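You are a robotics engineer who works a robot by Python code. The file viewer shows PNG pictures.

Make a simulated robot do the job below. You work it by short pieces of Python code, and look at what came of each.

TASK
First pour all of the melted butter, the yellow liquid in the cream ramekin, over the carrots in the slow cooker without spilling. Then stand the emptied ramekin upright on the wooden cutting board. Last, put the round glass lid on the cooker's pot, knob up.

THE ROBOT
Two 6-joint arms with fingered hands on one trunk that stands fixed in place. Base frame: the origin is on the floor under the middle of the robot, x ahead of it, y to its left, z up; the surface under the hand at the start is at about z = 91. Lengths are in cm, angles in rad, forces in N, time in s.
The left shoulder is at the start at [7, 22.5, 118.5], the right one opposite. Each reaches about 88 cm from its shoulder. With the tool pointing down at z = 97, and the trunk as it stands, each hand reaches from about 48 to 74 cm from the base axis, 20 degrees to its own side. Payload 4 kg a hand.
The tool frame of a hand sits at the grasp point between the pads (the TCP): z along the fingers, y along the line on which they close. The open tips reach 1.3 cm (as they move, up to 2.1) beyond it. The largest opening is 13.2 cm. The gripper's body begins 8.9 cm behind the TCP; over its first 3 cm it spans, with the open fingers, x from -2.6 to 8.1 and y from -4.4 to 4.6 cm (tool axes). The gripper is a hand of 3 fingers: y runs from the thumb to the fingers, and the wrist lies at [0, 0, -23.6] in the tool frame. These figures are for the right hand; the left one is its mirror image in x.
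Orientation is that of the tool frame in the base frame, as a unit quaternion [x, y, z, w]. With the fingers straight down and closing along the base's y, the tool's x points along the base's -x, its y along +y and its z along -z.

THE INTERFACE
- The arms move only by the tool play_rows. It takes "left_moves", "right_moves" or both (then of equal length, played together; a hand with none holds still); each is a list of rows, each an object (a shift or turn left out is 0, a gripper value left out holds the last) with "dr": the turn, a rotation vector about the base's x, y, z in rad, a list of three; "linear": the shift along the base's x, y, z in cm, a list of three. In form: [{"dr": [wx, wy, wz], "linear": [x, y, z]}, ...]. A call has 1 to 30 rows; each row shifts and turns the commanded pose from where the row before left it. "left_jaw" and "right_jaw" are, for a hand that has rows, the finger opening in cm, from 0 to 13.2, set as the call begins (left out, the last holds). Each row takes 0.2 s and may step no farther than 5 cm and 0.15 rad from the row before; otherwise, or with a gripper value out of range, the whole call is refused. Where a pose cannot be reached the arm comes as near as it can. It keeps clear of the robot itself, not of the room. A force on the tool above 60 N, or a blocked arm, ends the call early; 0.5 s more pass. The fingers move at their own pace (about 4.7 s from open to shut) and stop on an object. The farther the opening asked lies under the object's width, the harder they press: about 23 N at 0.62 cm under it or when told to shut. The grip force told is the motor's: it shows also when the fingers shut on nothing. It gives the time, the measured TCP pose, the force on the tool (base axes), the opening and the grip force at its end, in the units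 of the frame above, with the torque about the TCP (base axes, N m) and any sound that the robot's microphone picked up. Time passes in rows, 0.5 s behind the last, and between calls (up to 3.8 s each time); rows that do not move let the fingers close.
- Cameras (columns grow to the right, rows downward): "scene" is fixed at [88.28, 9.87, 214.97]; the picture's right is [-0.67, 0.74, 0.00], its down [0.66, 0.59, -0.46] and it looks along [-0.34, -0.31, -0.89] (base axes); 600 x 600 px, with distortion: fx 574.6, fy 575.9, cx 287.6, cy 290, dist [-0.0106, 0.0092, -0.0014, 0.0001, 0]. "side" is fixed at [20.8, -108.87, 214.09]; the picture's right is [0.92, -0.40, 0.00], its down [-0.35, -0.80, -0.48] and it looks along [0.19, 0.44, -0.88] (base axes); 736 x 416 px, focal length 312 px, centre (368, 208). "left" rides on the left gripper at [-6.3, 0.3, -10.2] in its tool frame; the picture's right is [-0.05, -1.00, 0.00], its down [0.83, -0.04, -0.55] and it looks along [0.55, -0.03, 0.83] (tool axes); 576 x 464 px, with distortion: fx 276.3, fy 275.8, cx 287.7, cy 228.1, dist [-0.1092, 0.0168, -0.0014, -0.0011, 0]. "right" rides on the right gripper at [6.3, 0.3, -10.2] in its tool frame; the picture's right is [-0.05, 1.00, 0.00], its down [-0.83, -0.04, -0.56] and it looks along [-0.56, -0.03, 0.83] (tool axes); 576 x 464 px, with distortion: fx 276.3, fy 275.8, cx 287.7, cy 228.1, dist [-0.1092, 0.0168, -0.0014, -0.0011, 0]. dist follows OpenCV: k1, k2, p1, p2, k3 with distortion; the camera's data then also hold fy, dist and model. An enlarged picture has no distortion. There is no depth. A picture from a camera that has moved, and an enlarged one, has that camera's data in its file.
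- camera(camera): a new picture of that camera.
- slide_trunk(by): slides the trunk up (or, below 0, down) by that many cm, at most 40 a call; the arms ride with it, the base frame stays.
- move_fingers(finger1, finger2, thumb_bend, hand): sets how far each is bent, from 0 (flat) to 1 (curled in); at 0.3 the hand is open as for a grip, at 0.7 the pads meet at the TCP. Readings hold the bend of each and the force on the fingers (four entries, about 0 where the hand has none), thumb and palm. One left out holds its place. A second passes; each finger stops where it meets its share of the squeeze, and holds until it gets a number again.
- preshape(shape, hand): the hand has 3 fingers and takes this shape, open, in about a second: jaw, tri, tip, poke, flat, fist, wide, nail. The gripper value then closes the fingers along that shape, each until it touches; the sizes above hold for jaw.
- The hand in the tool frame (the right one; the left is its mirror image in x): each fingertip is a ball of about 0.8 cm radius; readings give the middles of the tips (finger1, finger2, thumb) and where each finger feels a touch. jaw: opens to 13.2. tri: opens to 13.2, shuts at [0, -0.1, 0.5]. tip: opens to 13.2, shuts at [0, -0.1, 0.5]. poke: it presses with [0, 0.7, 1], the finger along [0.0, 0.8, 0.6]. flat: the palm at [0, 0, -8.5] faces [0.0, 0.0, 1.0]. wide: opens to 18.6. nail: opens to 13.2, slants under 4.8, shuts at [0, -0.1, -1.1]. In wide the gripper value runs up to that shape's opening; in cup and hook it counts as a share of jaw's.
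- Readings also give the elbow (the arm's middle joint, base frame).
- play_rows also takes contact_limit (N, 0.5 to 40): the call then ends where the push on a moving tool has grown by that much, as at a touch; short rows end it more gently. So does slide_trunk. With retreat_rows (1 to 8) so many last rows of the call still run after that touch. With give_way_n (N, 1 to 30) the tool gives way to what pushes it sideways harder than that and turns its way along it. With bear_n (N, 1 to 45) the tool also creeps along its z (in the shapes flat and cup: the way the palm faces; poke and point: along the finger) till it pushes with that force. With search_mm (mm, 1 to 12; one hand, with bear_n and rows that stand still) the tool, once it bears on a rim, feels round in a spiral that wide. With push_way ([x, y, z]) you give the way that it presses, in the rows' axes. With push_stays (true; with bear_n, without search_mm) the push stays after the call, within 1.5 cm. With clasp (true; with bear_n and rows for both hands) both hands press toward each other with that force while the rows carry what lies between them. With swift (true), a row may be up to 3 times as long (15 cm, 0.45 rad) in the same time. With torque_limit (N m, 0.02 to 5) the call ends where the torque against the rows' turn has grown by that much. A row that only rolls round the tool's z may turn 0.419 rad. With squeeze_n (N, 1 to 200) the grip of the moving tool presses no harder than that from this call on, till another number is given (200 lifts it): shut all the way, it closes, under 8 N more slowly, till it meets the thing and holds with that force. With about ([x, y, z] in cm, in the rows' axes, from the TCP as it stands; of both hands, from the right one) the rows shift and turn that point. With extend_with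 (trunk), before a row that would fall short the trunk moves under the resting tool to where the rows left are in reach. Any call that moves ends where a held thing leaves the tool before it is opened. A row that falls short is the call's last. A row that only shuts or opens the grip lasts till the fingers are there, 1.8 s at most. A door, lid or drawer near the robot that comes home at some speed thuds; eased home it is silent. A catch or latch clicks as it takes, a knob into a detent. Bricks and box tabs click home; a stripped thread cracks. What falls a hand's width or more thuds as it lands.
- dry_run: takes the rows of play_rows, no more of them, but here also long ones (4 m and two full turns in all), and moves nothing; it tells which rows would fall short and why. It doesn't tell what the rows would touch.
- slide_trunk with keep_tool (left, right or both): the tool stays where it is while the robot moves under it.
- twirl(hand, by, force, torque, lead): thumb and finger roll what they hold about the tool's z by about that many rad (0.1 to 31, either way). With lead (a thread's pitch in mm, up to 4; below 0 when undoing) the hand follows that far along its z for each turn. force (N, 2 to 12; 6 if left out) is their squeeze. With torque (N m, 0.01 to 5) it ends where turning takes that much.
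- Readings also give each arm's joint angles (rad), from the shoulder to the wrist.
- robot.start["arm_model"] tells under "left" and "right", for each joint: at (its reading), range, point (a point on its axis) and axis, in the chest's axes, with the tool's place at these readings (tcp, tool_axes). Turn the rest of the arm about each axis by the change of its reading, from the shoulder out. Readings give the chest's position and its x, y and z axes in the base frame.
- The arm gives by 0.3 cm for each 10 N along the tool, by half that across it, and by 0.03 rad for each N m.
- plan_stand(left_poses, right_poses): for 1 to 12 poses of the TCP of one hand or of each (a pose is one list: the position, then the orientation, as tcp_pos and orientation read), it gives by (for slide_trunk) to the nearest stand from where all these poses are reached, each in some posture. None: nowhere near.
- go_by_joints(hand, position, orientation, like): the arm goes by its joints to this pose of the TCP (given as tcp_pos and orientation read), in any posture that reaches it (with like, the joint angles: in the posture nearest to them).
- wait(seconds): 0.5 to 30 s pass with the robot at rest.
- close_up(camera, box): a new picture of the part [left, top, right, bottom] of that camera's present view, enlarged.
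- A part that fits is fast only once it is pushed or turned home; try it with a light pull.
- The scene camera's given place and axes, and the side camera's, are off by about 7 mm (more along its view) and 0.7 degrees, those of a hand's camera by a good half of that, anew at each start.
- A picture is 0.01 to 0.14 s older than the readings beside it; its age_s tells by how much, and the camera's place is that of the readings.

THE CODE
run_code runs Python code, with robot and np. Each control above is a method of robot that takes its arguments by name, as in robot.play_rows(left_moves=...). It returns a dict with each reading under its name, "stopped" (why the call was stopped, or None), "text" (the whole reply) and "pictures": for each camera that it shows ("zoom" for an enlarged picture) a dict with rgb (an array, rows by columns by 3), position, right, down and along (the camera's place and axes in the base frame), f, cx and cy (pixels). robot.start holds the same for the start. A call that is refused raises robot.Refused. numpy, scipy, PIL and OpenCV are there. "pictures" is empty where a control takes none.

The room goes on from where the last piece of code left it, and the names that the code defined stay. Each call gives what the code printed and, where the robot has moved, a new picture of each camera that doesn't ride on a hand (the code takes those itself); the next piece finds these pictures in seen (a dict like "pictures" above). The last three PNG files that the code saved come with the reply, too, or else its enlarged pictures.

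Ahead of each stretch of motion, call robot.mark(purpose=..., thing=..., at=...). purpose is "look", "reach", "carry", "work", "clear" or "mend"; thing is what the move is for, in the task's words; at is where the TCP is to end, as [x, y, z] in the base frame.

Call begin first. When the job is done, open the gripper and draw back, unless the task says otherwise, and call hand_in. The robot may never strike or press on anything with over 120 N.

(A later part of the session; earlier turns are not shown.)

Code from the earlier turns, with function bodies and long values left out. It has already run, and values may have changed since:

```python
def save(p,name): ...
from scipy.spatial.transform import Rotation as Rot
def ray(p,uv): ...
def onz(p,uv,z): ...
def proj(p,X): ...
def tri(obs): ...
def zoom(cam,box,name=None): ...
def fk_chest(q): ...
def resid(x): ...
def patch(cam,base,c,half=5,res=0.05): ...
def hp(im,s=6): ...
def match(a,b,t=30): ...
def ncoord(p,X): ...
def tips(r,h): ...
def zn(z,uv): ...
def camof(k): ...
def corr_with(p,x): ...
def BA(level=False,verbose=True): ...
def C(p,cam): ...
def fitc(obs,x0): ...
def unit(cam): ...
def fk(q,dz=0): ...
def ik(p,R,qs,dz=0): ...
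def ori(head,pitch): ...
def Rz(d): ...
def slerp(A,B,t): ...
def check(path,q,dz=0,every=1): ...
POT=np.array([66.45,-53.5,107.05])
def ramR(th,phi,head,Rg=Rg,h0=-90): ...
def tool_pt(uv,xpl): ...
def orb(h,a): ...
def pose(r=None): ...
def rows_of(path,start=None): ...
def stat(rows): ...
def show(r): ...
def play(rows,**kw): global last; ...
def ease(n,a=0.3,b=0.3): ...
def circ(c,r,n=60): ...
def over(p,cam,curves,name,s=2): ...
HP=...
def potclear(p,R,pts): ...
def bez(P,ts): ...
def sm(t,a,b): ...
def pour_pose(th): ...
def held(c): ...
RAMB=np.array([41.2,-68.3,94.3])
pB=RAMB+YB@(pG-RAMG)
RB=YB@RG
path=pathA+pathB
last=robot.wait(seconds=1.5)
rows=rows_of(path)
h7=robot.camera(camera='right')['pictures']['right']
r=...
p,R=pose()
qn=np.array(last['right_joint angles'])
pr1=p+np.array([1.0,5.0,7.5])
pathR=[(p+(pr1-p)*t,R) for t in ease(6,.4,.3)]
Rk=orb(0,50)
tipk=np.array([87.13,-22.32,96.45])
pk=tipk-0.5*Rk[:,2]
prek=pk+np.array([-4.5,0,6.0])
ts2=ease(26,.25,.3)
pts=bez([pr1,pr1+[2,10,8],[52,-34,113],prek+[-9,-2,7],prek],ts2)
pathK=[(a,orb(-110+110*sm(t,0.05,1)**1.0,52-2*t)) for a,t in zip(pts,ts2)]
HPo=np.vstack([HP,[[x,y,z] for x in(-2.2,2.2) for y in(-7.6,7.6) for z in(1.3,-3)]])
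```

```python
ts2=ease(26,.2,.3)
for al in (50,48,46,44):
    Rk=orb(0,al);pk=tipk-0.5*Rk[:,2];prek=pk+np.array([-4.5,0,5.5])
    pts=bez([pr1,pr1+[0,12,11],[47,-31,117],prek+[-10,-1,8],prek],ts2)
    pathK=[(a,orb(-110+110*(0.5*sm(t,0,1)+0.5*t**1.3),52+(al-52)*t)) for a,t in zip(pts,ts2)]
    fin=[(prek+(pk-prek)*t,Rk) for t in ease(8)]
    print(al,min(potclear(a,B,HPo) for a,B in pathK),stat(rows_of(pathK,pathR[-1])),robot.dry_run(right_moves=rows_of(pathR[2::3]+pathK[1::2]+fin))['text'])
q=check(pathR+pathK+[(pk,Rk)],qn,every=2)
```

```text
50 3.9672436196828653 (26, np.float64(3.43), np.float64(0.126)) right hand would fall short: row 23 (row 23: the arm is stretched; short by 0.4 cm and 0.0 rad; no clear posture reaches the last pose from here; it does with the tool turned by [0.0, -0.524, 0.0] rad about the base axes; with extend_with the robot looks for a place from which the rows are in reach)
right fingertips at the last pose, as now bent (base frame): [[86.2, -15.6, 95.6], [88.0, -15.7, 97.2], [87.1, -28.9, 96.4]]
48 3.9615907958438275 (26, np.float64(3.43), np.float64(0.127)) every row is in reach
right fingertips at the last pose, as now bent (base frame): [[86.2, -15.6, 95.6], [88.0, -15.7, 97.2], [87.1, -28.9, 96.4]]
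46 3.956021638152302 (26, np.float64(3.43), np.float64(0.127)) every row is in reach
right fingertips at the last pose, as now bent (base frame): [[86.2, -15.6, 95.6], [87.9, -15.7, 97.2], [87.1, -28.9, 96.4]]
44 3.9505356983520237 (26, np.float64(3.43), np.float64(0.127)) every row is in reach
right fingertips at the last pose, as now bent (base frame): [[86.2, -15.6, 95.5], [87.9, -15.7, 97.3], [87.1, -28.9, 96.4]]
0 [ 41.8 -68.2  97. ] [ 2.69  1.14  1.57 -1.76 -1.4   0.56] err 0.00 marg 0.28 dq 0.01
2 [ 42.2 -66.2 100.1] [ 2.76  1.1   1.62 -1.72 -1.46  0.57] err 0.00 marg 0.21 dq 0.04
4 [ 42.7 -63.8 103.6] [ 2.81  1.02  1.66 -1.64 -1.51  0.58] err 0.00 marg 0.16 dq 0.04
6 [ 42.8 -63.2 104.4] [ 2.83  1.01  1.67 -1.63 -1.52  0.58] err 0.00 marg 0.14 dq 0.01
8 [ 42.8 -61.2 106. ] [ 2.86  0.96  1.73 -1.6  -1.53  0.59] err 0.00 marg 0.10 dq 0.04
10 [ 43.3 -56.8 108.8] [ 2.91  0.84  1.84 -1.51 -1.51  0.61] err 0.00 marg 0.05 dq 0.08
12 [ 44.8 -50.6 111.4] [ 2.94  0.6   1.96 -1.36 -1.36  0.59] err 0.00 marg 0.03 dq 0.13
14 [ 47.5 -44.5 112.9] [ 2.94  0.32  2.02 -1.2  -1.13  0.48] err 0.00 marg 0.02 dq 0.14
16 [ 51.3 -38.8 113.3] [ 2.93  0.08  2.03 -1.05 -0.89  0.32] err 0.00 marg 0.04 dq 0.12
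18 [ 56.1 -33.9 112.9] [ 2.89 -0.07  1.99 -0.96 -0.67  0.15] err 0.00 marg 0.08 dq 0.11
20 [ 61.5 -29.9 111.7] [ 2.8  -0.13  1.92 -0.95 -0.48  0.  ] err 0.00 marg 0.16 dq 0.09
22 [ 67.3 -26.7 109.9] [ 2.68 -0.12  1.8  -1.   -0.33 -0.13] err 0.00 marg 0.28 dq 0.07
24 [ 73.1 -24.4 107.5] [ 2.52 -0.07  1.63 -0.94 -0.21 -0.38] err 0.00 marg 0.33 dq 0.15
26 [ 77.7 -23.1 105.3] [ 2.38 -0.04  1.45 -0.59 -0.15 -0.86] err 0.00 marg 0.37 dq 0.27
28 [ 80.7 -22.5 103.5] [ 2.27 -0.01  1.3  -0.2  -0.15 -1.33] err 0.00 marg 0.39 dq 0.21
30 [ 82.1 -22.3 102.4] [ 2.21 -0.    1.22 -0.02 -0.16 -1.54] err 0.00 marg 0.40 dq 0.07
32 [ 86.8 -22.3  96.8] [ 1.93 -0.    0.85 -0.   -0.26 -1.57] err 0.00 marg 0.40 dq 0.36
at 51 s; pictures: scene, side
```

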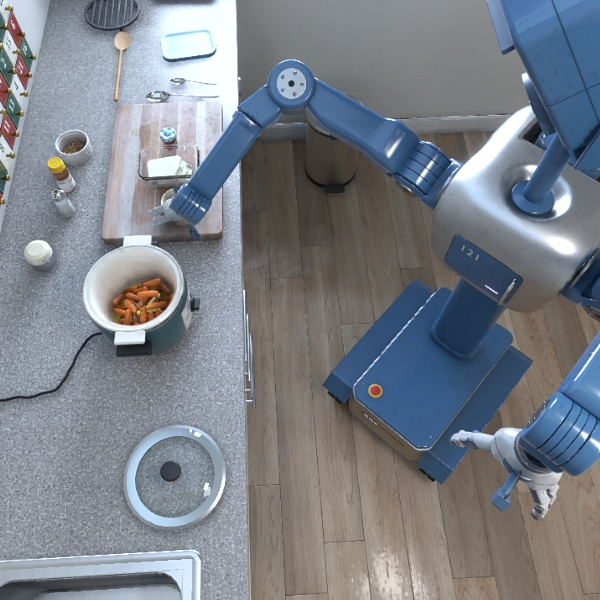

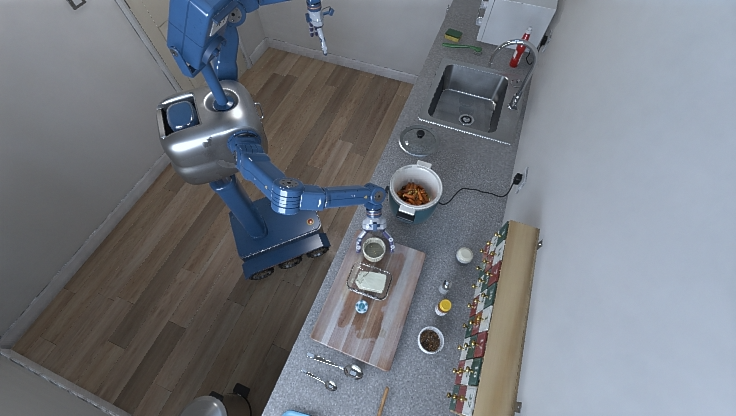

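```python
al=47.5
Rk=orb(0,al);pk=tipk-0.5*Rk[:,2];prek=pk+np.array([-4.0,0,5.0])
pts=bez([pr1,pr1+[0,13,10],[48,-31,117],prek+[-9,-1,8],prek],ts2)
pathK=[(a,orb(-110+110*(0.5*sm(t,0,1)+0.5*t**1.3),52+(al-52)*t)) for a,t in zip(pts,ts2)]
print(min(potclear(a,B,HPo) for a,B in pathK))
t=robot.dry_run(right_moves=rows_of(pathR[2::3]+pathK))['text'];assert 'every row' in t,t
robot.mark(purpose='clear',thing='cream ramekin',at=pr1.round(1).tolist())
r=play(rows_of(pathR))
assert r['stopped'] is None
robot.mark(purpose='reach',thing='round glass lid',at=pk.round(1).tolist())
r=play(rows_of(pathK),right_jaw=7.5)
print(prek,Rot.from_matrix(Rk).as_quat())
h8=robot.camera(camera='right')['pictures']['right']
over(h8,'right',[circ([87.13,-22.32,96.55],2.1),circ([87.13,-22.3,91.97],10.52)],'h8.png')
uv=proj(C(h8,'right'),[87.13,-22.32,95.8])[0]
k8=zoom('right',[int(uv[0]-55),int(uv[1]-44),int(uv[0]+55),int(uv[1]+44)])
over(k8,'right',[circ([87.13,-22.32,96.55],2.1),circ([87.13,-22.3,94.27],1.27)],'k8.png',s=1)
```

```text
3.6217750247619804
stopped None
  t 53.5
  right_tcp_pos [42.84, -63.55, 104.17]
  right_orientation [0.776, 0.54, -0.267, 0.186]
  right_contact_force [-0.1, -0.1, 0.7]
  right_wrist_torque [0.0, -0.01, -0.01]
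  right_finger_gap 11.55
  right_grip_force 0.0
  right_shape jaw
  right_bend [0.35, 0.35, 0.35]
  right_finger forces [0.0, 0.0, 0.0, 0.0, 0.0, 0.0]
  right_fingertips [[1.23, 6.54, 0.55], [-1.16, 6.63, 0.42], [0.01, -6.7, 0.45]]
  right_joint angles [2.819, 1.011, 0.0, 1.665, -1.634, -1.513, 0.579]
  right_elbow [15.29, -49.51, 133.6]
  chest position [2.25, -0.03, 118.32]
stopped None
  t 59.6
  right_tcp_pos [82.7, -22.0, 101.55]
  right_orientation [0.002, 0.933, 0.005, 0.36]
  right_contact_force [-0.4, 0.8, 0.4]
  right_wrist_torque [0.01, -0.03, -0.01]
  right_finger_gap 7.56
  right_grip_force 0.0
  right_shape jaw
  right_bend [0.47, 0.48, 0.48]
  right_finger forces [0.1, 0.1, 0.0, 0.1, 0.0, 0.0]
  right_fingertips [[1.18, 4.47, 0.52], [-1.19, 4.47, 0.46], [0.03, -4.69, 0.45]]
  right_joint angles [2.154, -0.005, 0.0, 1.108, 0.028, -0.288, -1.585]
  right_elbow [35.58, -22.11, 133.97]
  chest position [2.27, -0.02, 118.32]
[ 82.7922049  -22.32       101.81863867] [0.         0.93200787 0.         0.36243804]
at 60 s; pictures: scene, side, h8.png, k8.png
```

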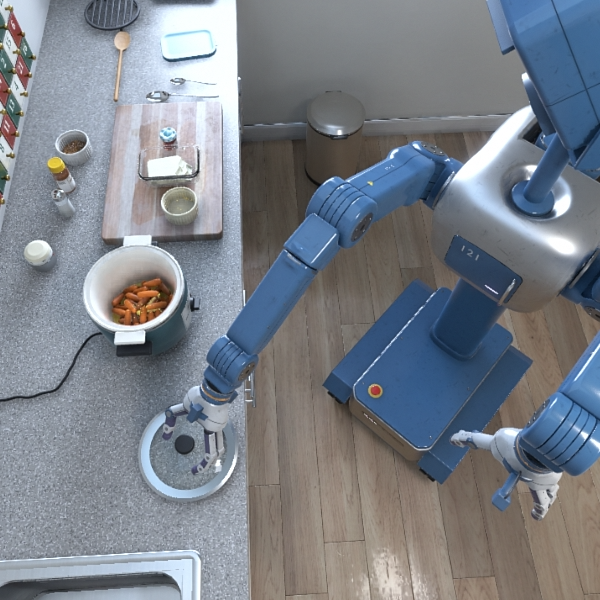

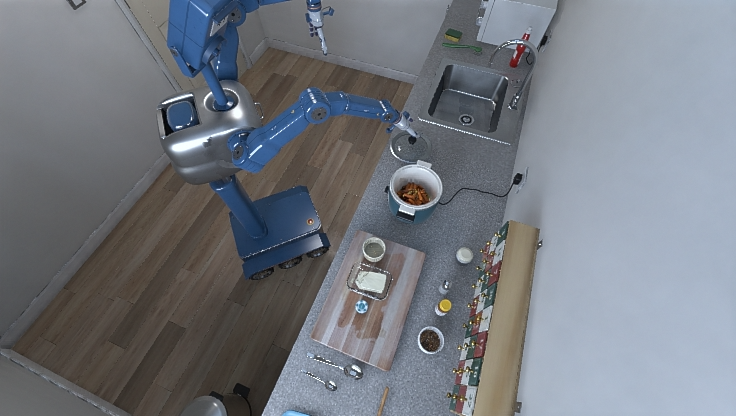

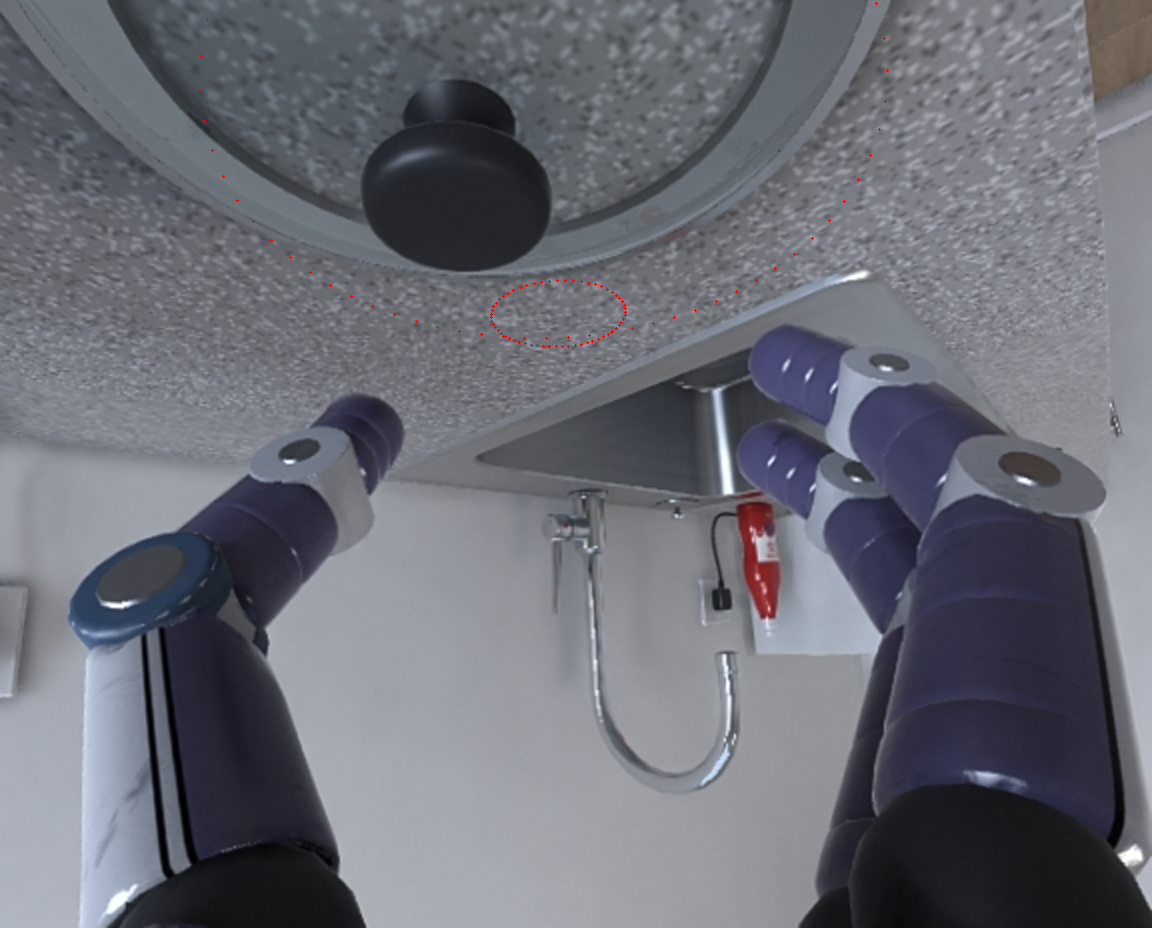

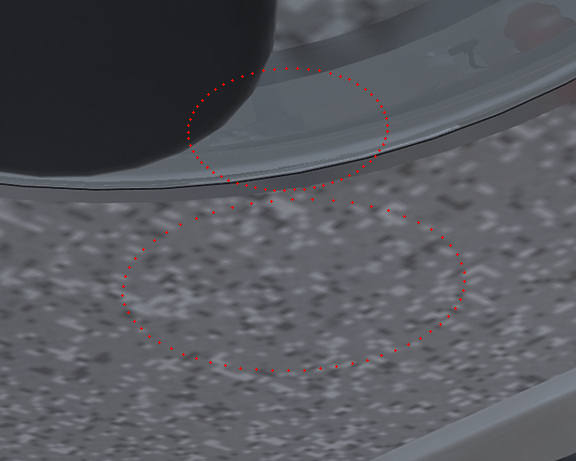

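```python
print(r['text'])
LS=zoom('scene',[125,390,255,520],'ls.png')
LD=zoom('side',[372,124,450,168],'ld.png')
LR=zoom('right',[160,30,300,142],'lr.png')
h9=robot.camera(camera='right')['pictures']['right']
print(np.abs(h9['rgb'].astype(float)-h8['rgb']).mean())
```

```text
t: 59.6
left_tcp_pos: [54.75, 22.44, 125.47]
left_orientation: [0.001, 1.0, 0.0, -0.002]
left_contact_force: [0.4, -0.4, -0.2]
left_wrist_torque: [0.0, 0.0, -0.01]
left_finger_gap: 13.19
left_grip_force: 0.1
left_shape: jaw
left_bend: [0.3, 0.3, 0.3]
left_finger forces: [0.0, 0.0, 0.0, 0.0, 0.0, 0.0]
left_fingertips: [[-1.15, 7.4, 0.52], [1.26, 7.41, 0.54], [0.01, -7.51, 0.43]]
left_joint angles: [2.819, 0.002, 0.0, 1.279, -0.002, -1.524, 1.571]
left_elbow: [20.1, 22.55, 148.3]
right_tcp_pos: [82.7, -22.0, 101.55]
right_orientation: [0.002, 0.933, 0.005, 0.36]
right_contact_force: [-0.4, 0.8, 0.4]
right_wrist_torque: [0.01, -0.03, -0.01]
right_finger_gap: 7.56
right_grip_force: 0.0
right_shape: jaw
right_bend: [0.47, 0.48, 0.48]
right_finger forces: [0.1, 0.1, 0.0, 0.1, 0.0, 0.0]
right_fingertips: [[1.18, 4.47, 0.52], [-1.19, 4.47, 0.46], [0.03, -4.69, 0.45]]
right_joint angles: [2.154, -0.005, 0.0, 1.108, 0.028, -0.288, -1.585]
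right_elbow: [35.58, -22.11, 133.97]
right joints allow a turn about the tool's z of: [4.538, -1.396]
trunk travel left (down, up): [-71.8, 12.2]
chest position: [2.27, -0.02, 118.32]
chest axes: [[0.9998, 0.0, -0.0192], [0.0, 1.0, 0.0], [0.0192, 0.0, 0.9998]]
4.4588970705619415
at 60 s; pictures: ls.png, ld.png, lr.png
```

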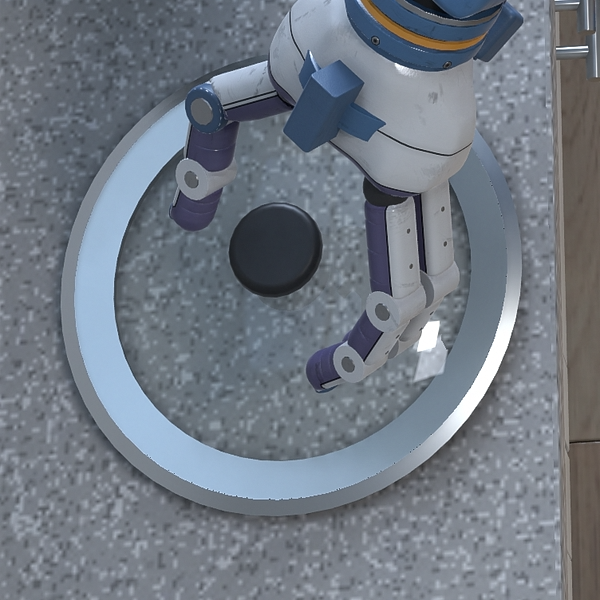

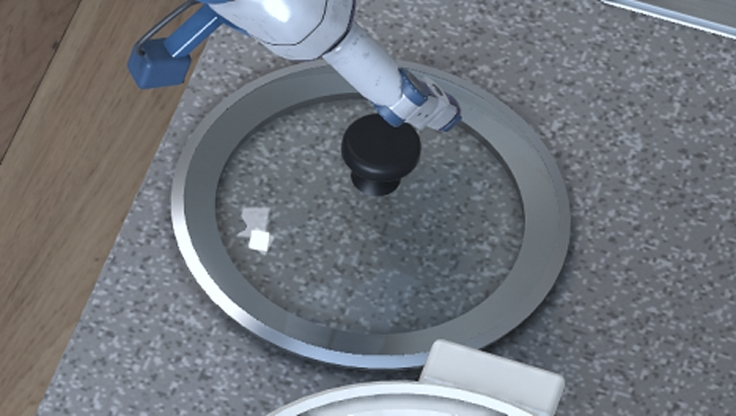

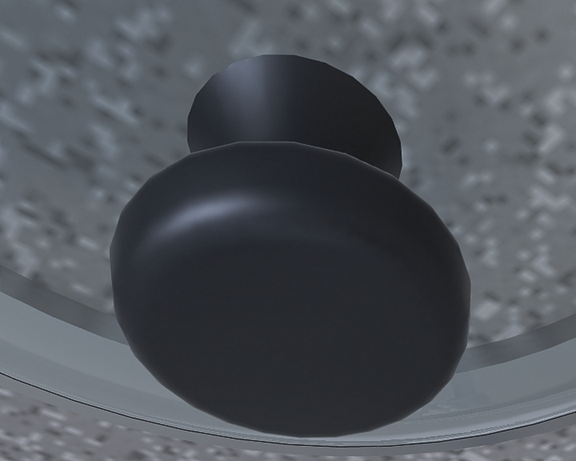

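```python
cLS,cLD,cLR=C(LS,'scene'),C(LD,'side'),C(LR,'right')
print('cap',fitc([(cLS,[(229,251),(278,202),(322,245),(272,297)]),(cLD,[(341,148),(421,148),(380,183)]),(cLR,[(110,262),(471,300),(310,437),(260,141),(160,370),(420,198)])],[81,-24,96.5,2.1]))
print('capc',tri([(cLS,(275.5,249.5)),(cLD,(381,148)),(cLR,(290,289))]))
print('rim',fitc([(cLS,[(61,300),(275,516),(523,270),(120,138),(125,460),(450,440)]),(cLD,[(171,205),(571,215),(375,368),(240,90),(240,325),(510,115)])],[81,-24,92,10.5]))
print('base',fitc([(cLR,[(188,130),(280,55),(402,160),(215,77),(360,82)]),(cLD,[(351,177),(401,178),(376,196)])],[81,-24,94.2,1.3]))
print('lid still',match(h8['rgb'][0:200,130:330].astype(np.uint8),h9['rgb'][0:200,130:330].astype(np.uint8),t=55))
pz=zoom('scene',[75,228,205,358]);over(pz,'scene',[circ(POT,10.02)],'pz.png',s=1)
```

```text
cap (array([ 81.57, -24.16,  96.73,   2.17]), np.float64(0.34))
capc (array([ 81.56087635, -24.16488141,  96.52201883]), [0.02, 0.12, 0.13])
rim (array([ 81.59, -24.15,  91.84,  10.52]), np.float64(0.24))
base (array([ 81.59, -24.15,  94.4 ,   1.3 ]), np.float64(0.04))
lid still (0.9994747042655945, array([-0.00076294,  0.00193024], dtype=float32), np.float32(0.16130057))
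at 60 s; pictures: pz.png
```

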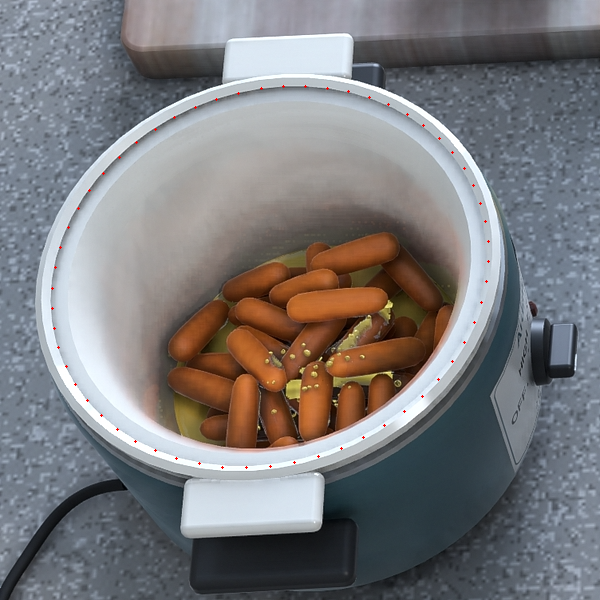

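```python
KN0=np.array([81.58,-24.15,96.55])
Rk=orb(-3,60);tipk=KN0+[0,0,-0.2];pk=tipk-0.5*Rk[:,2]+0.15*Rk[:,1]
p,R=pose()
tsk=ease(9,.3,.5)
pts=bez([p,p+[-1.2,-1.5,-0.8],pk+[-0.3,0,3],pk],tsk)
pathG=[(a,slerp(R,Rk,sm(t,-.2,1) if t<1 else 1)) for a,t in zip(pts,tsk)]
pathG=[(a,slerp(R,Rk,t)) for a,t in zip(pts,tsk)]
q=check(pathG,np.array(last['right_joint angles']),every=2)
Y=Rz(-32);pP=POT+[0,0,5]+Y@(pk-KN0)
tsc=ease(20)
pts=bez([pk,pk+[-1,0,14],pk+[-4,-4,26],pP+[2,6,9],pP+[0,0,2]],tsc)
pathC=[(a,slerp(np.eye(3),Y,sm(t,.1,.9))@Rk) for a,t in zip(pts,tsc)]
check(pathC,q,every=2)
print(stat(rows_of(pathG)),robot.dry_run(right_moves=rows_of(pathG+pathC))['text'])
```

```text
0 [ 82.6 -22.1 101.5] [ 2.15 -0.    1.1   0.02 -0.3  -1.58] err 0.00 marg 0.40 dq 0.01
2 [ 81.7 -23.2 100.6] [ 2.15  0.01  1.09 -0.   -0.36 -1.56] err 0.00 marg 0.41 dq 0.04
4 [ 81.3 -23.9  98.7] [ 2.09  0.02  1.01 -0.03 -0.47 -1.53] err 0.00 marg 0.42 dq 0.05
6 [ 81.3 -24.   97.3] [ 2.04  0.02  0.92 -0.04 -0.55 -1.51] err 0.00 marg 0.42 dq 0.04
8 [ 81.3 -24.   96.8] [ 2.01  0.02  0.89 -0.04 -0.58 -1.51] err 0.00 marg 0.42 dq 0.01
0 [ 81.3 -24.   97.1] [ 2.02  0.02  0.89 -0.04 -0.59 -1.51] err 0.00 marg 0.42 dq 0.01
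2 [ 81.1 -24.   99.3] [ 2.07  0.02  0.91 -0.04 -0.62 -1.51] err 0.00 marg 0.42 dq 0.03
4 [ 80.6 -24.5 103.9] [ 2.15  0.02  0.93 -0.05 -0.68 -1.51] err 0.00 marg 0.43 dq 0.05
6 [ 79.2 -26.3 110. ] [ 2.27  0.04  0.95 -0.1  -0.77 -1.43] err 0.00 marg 0.45 dq 0.06
8 [ 77.  -30.1 115.2] [ 2.38  0.09  0.99 -0.2  -0.86 -1.3 ] err 0.00 marg 0.49 dq 0.07
10 [ 74.2 -35.6 118.2] [ 2.48  0.17  1.05 -0.33 -0.91 -1.17] err 0.00 marg 0.49 dq 0.07
12 [ 71.2 -41.7 119. ] [ 2.55  0.27  1.11 -0.48 -0.93 -1.05] err 0.00 marg 0.42 dq 0.07
14 [ 68.6 -47.6 117.9] [ 2.59  0.4   1.17 -0.62 -0.91 -1.  ] err 0.00 marg 0.37 dq 0.07
16 [ 67.  -51.4 115.9] [ 2.62  0.5   1.22 -0.71 -0.88 -1.01] err 0.00 marg 0.35 dq 0.04
18 [ 66.4 -53.  114.5] [ 2.62  0.55  1.23 -0.76 -0.86 -1.01] err 0.00 marg 0.35 dq 0.02
19 [ 66.3 -53.2 114.3] [ 2.62  0.56  1.24 -0.76 -0.85 -1.  ] err 0.00 marg 0.35 dq 0.01
(9, np.float64(1.07), np.float64(0.04)) every row is in reach
right fingertips at the last pose, as now bent (base frame): [[68.3, -49.3, 113.3], [70.0, -50.4, 114.6], [63.9, -57.4, 114.0]]
at 60 s; pictures: scene, side
```

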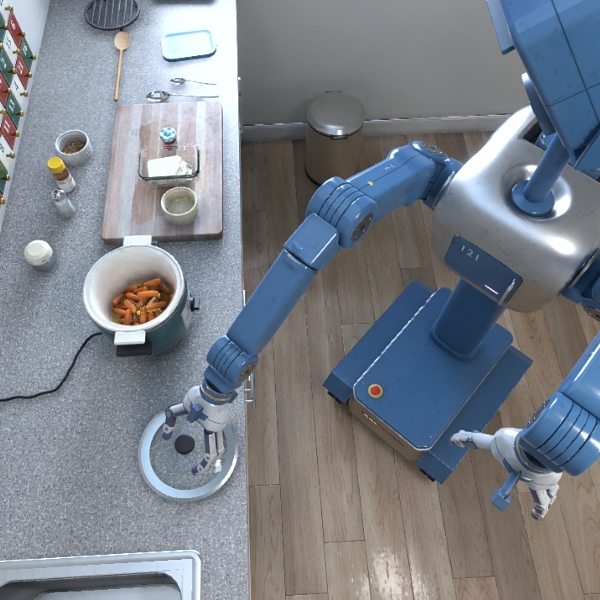

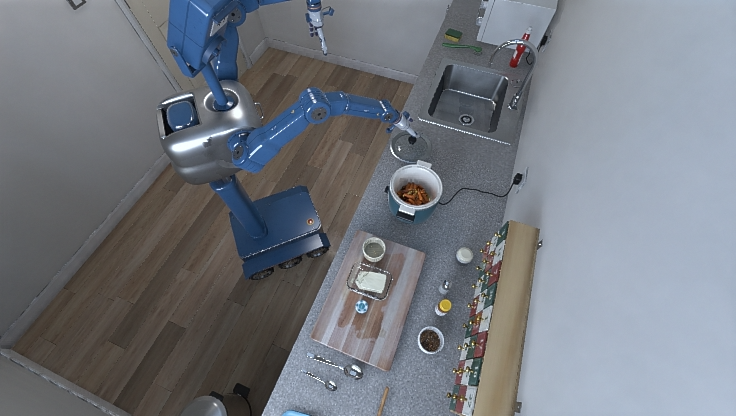

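```python
robot.mark(purpose='reach',thing='round glass lid',at=pk.round(1).tolist())
r=play(rows_of(pathG));print(pk,tips(r,'right').round(2))
h10=robot.camera(camera='right')['pictures']['right']
over(h10,'right',[circ(KN0,2.1),circ([81.59,-24.15,91.9],10.52)],'h10.png')
zoom('side',[372,124,450,168],'ld.png');
```

```text
stopped None
  t 61.9
  right_tcp_pos [81.55, -24.17, 96.95]
  right_orientation [0.022, 0.966, -0.006, 0.259]
  right_contact_force [-0.2, 0.3, 0.1]
  right_wrist_torque [-0.02, 0.02, -0.01]
  right_finger_gap 7.56
  right_grip_force 0.0
  right_shape jaw
  right_bend [0.47, 0.48, 0.48]
  right_finger forces [0.0, 0.1, 0.1, 0.0, 0.1, 0.0]
  right_fingertips [[1.18, 4.47, 0.52], [-1.19, 4.47, 0.46], [0.03, -4.69, 0.45]]
  right_joint angles [2.014, 0.019, 0.0, 0.887, -0.037, -0.585, -1.52]
  right_elbow [37.07, -23.09, 129.6]
  chest position [2.27, -0.01, 118.32]
[ 81.33819301 -23.98712158  96.7830127 ] [[ 80.99 -19.67  95.91]
 [ 83.01 -19.76  97.15]
 [ 81.54 -28.86  96.55]]
at 62 s; pictures: scene, side, h10.png, ld.png
```

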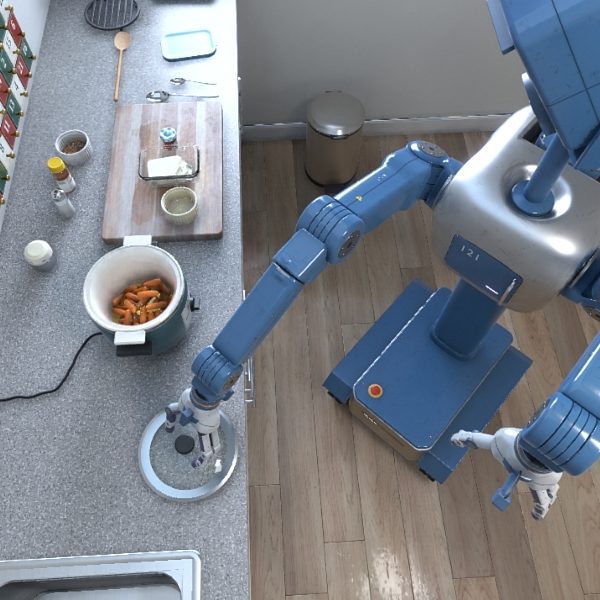

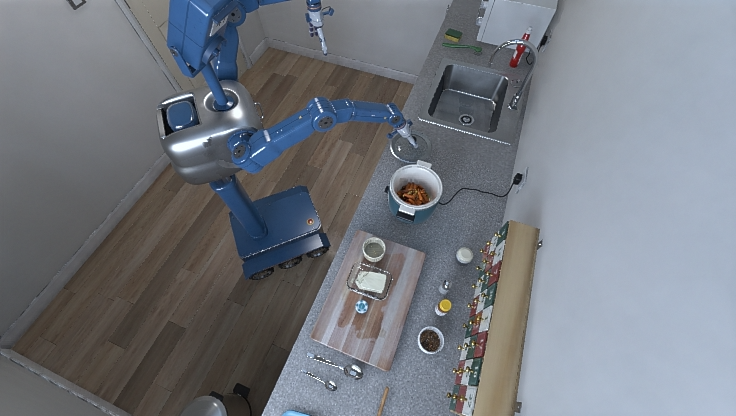

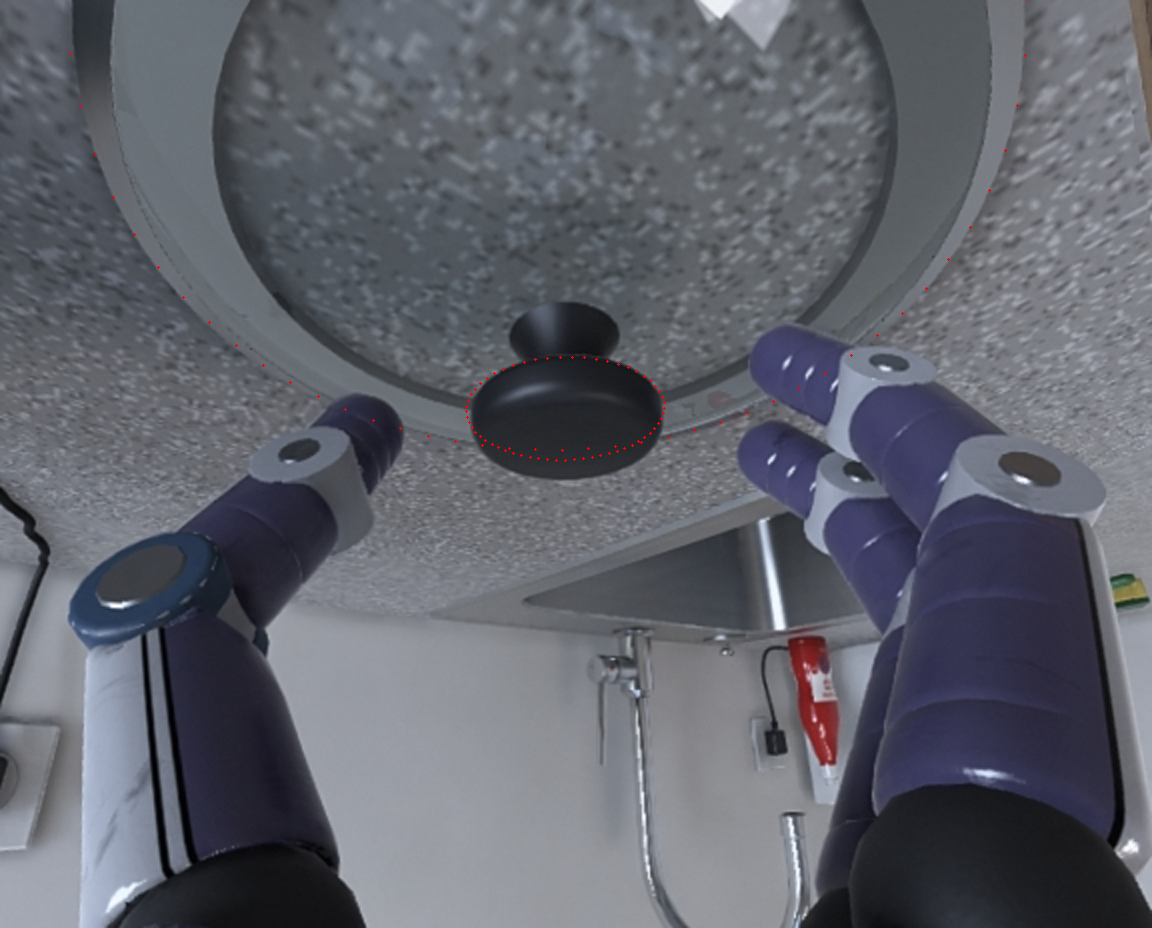

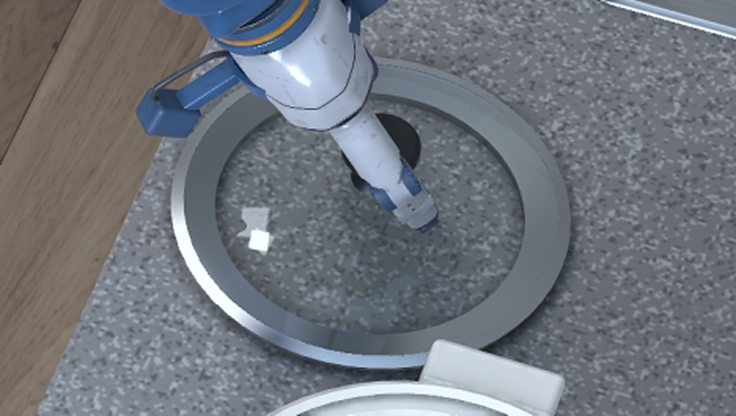

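```python
r=play([{'linear':[-0.15,0.1,-0.17]}]+[{}]*7,right_jaw=0,squeeze_n=22);print(tips(r,'right').round(2))
h11=robot.camera(camera='right')['pictures']['right']
over(h11,'right',[circ(KN0,2.1),circ([81.59,-24.15,91.9],10.52)],'h11.png')
zoom('scene',[125,390,255,520],'ls.png');
```

```text
stopped None
  t 63.9
  right_tcp_pos [81.25, -23.96, 96.75]
  right_orientation [0.022, 0.966, -0.005, 0.257]
  right_contact_force [0.2, 0.6, 0.3]
  right_mean force [0.01, -0.13, -0.04]
  right_wrist_torque [0.01, -0.03, 0.0]
  right_finger_gap 3.19
  right_grip_force 4.3
  right_shape jaw
  right_bend [0.63, 0.6, 0.58]
  right_finger forces [0.8, 0.3, 0.0, 0.0, 0.4, 0.0]
  right_fingertips [[1.24, 1.75, 0.66], [-1.23, 2.39, 0.5], [-0.01, -3.05, 0.52]]
  right_touch [[0.65, 1.7, 0.02], [-0.84, 1.87, 0.78], [-0.05, -2.2, 0.36]]
  right_joint angles [2.019, 0.017, 0.0, 0.902, -0.037, -0.576, -1.518]
  right_elbow [37.39, -22.99, 129.68]
  chest position [2.27, 0.0, 118.32]
[[ 80.58 -22.18  95.56]
 [ 82.67 -21.63  96.93]
 [ 81.38 -27.02  96.3 ]]
at 64 s; pictures: scene, side, h11.png, ls.png
```

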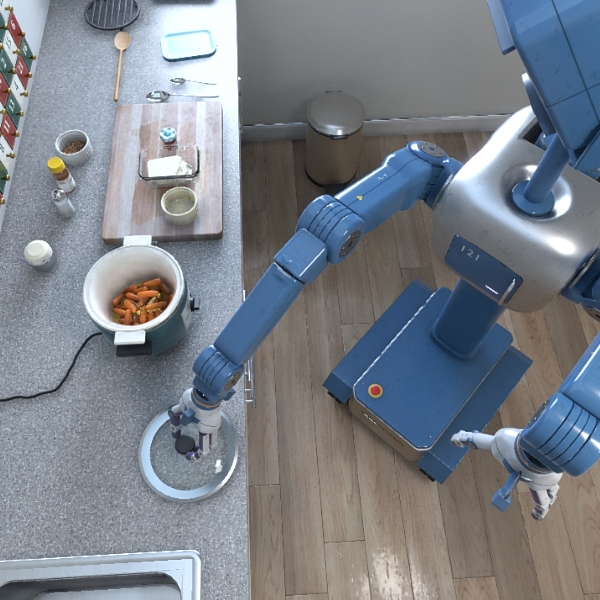

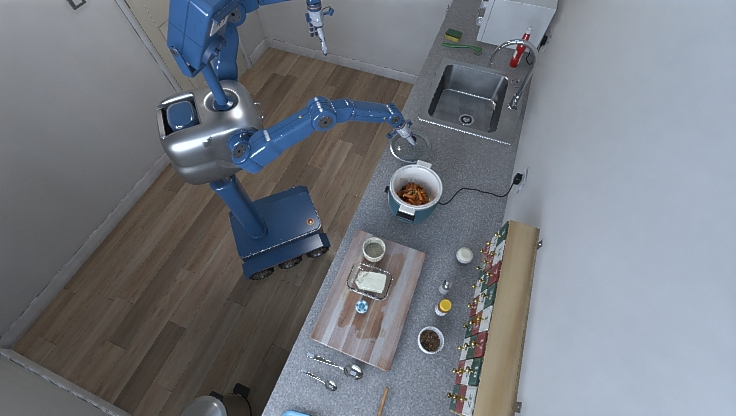

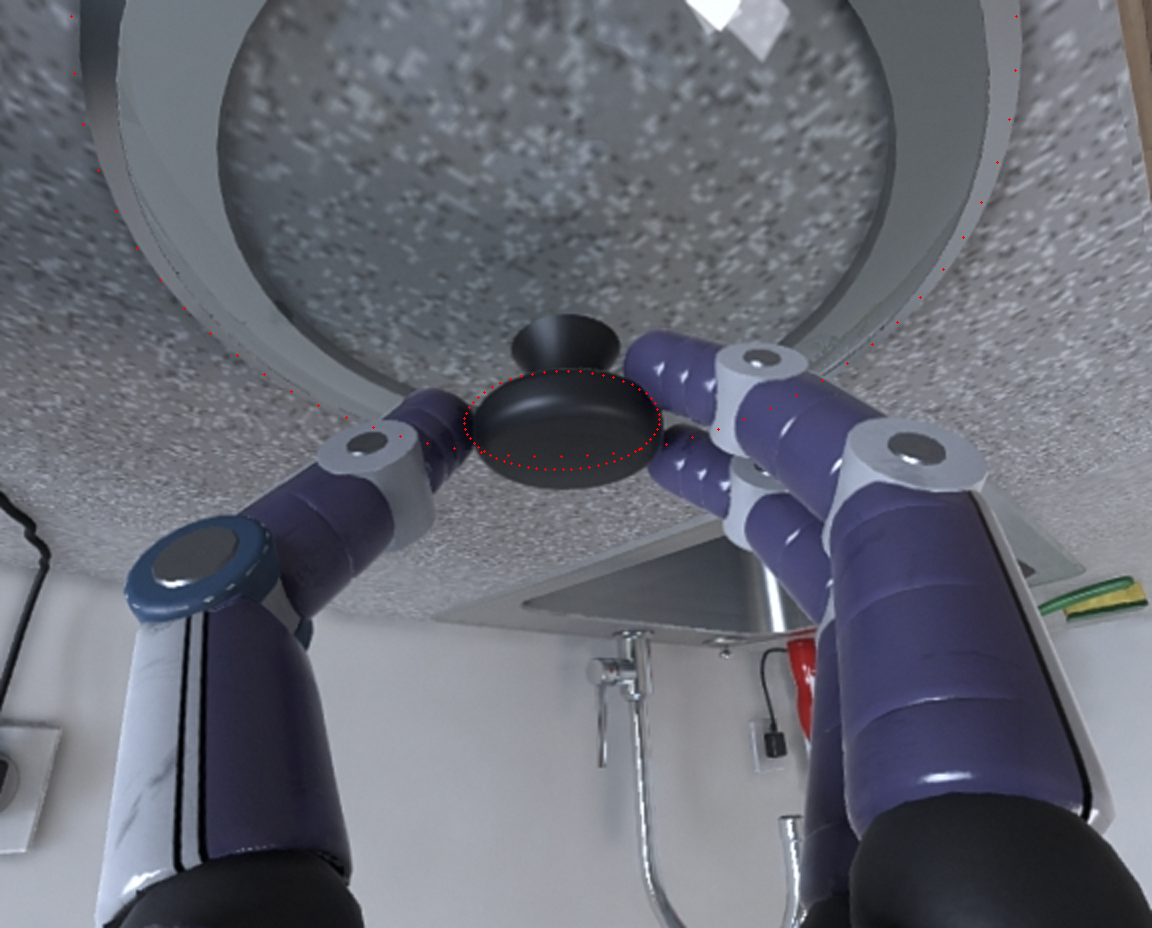

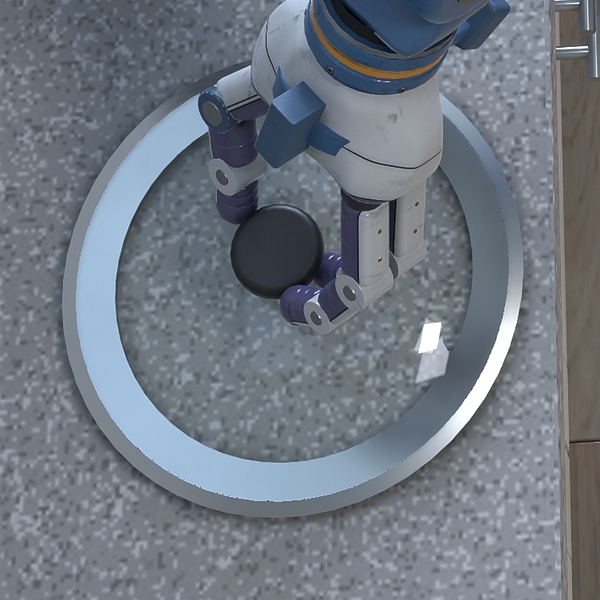

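```python
r=play([{}]*3);print(tips(r,'right').round(2))
h12=robot.camera(camera='right')['pictures']['right']
over(h12,'right',[circ(KN0,2.1),circ([81.59,-24.15,91.9],10.52)],'h12.png')
ls=zoom('scene',[125,390,255,520]);over(ls,'scene',[circ(KN0,2.1),circ([81.59,-24.15,91.9],10.52)],'ls.png',s=1)
ld=zoom('side',[372,124,450,168]);over(ld,'side',[circ(KN0,2.1),circ([81.59,-24.15,91.9],10.52)],'ld.png',s=1)
```

```text
stopped None
  t 65.4
  right_tcp_pos [81.25, -23.97, 96.68]
  right_orientation [0.022, 0.966, -0.005, 0.259]
  right_contact_force [0.6, -0.7, 0.4]
  right_mean force [-0.22, 0.15, -0.18]
  right_wrist_torque [0.03, -0.04, 0.0]
  right_finger_gap 3.04
  right_grip_force 15.4
  right_shape jaw
  right_bend [0.66, 0.61, 0.59]
  right_finger forces [6.1, 8.3, 0.1, 0.0, 14.1, 0.0]
  right_fingertips [[1.18, 1.61, 0.53], [-1.13, 2.18, 0.42], [0.04, -2.66, 0.46]]
  right_touch [[0.73, 1.58, -0.07], [-0.91, 1.8, 0.53], [-0.05, -2.1, 0.33]]
  right_joint angles [2.021, 0.017, 0.0, 0.906, -0.037, -0.572, -1.517]
  right_elbow [37.45, -22.92, 129.73]
  chest position [2.41, 0.0, 118.44]
[[ 80.57 -22.33  95.63]
 [ 82.54 -21.85  96.89]
 [ 81.33 -26.64  96.26]]
at 65 s; pictures: scene, side, h12.png, ls.png, ld.png
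```

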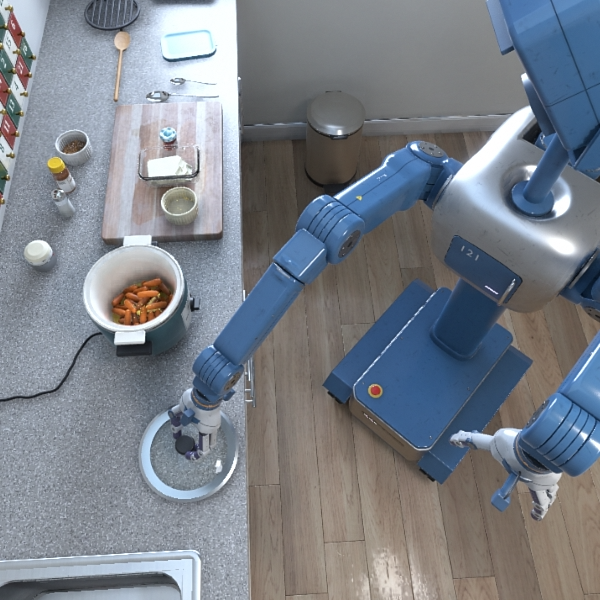

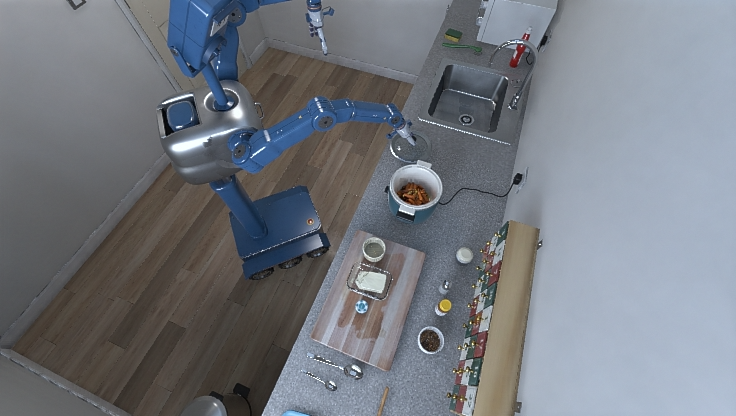

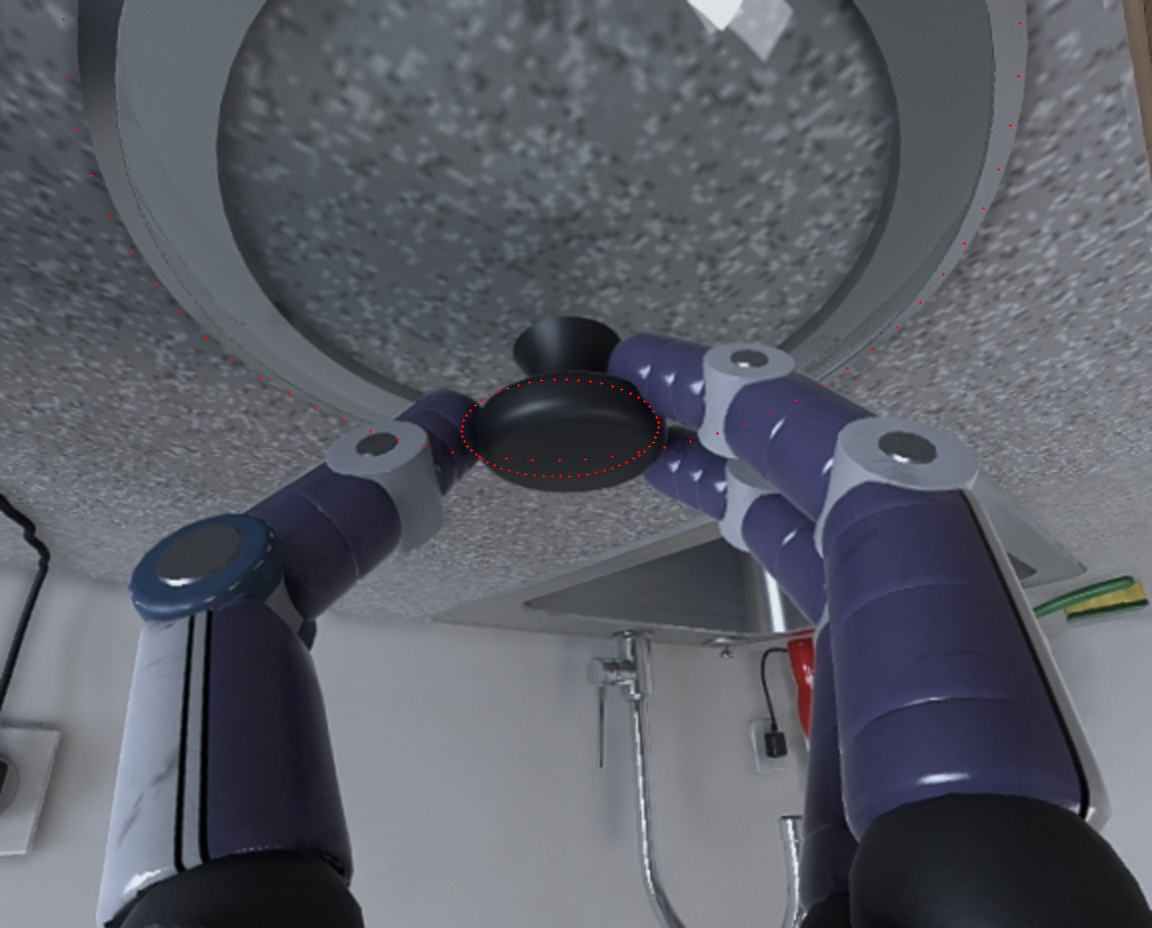

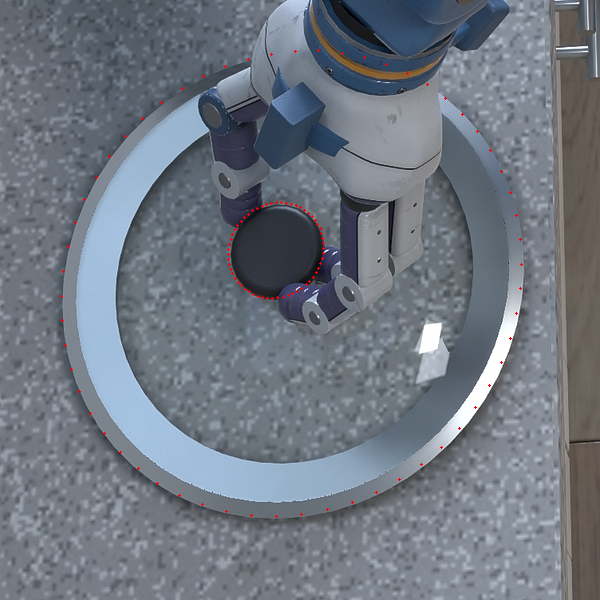

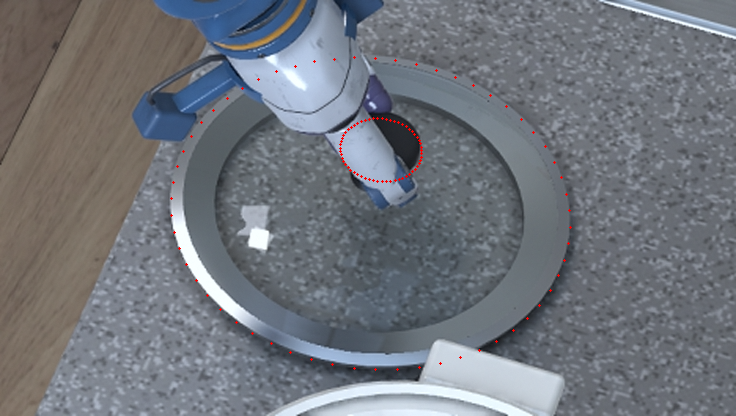

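```python
pK,RK=pose();LID0=np.array([81.6,-24.07,91.9])
def heldl(c):
    p,R=pose();return (c-pK)@RK@R.T+p
Y=Rz(-30);pP=POT+[0,0,0.2]+Y@(pK-LID0)
robot.mark(purpose='carry',thing='round glass lid',at=pP.round(1).tolist())
r=play([{'linear':[0,0,z]} for z in (0.25,0.5,0.8,0.8,0.5)])
h13=robot.camera(camera='right')['pictures']['right']
cs_=[heldl(circ(LID0+[0,0,4.65],2.1)),heldl(circ(LID0,10.52))]
over(h13,'right',cs_,'h13.png')
ls=zoom('scene',[120,385,255,520]);over(ls,'scene',cs_,'ls.png',s=1)
ld=zoom('side',[372,120,450,164]);over(ld,'side',cs_,'ld.png',s=1)
```

```text
stopped None
  t 67.0
  right_tcp_pos [81.35, -23.97, 99.56]
  right_orientation [0.021, 0.966, -0.006, 0.257]
  right_contact_force [-0.3, 0.1, -3.7]
  right_wrist_torque [-0.02, 0.02, 0.01]
  right_finger_gap 2.94
  right_grip_force 22.0
  right_shape jaw
  right_bend [0.67, 0.61, 0.59]
  right_finger forces [7.8, 12.7, 0.0, 0.0, 19.7, 0.1]
  right_fingertips [[1.18, 1.45, 0.52], [-1.17, 2.3, 0.48], [0.03, -2.55, 0.35]]
  right_touch [[0.72, 1.57, -0.13], [-0.94, 1.8, 0.66], [-0.12, -1.98, 0.22]]
  right_joint angles [2.068, 0.017, 0.0, 0.899, -0.037, -0.628, -1.52]
  right_elbow [37.02, -22.99, 131.21]
  chest position [2.43, 0.0, 118.44]
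at 67 s; pictures: scene, side, h13.png, ls.png, ld.png
```

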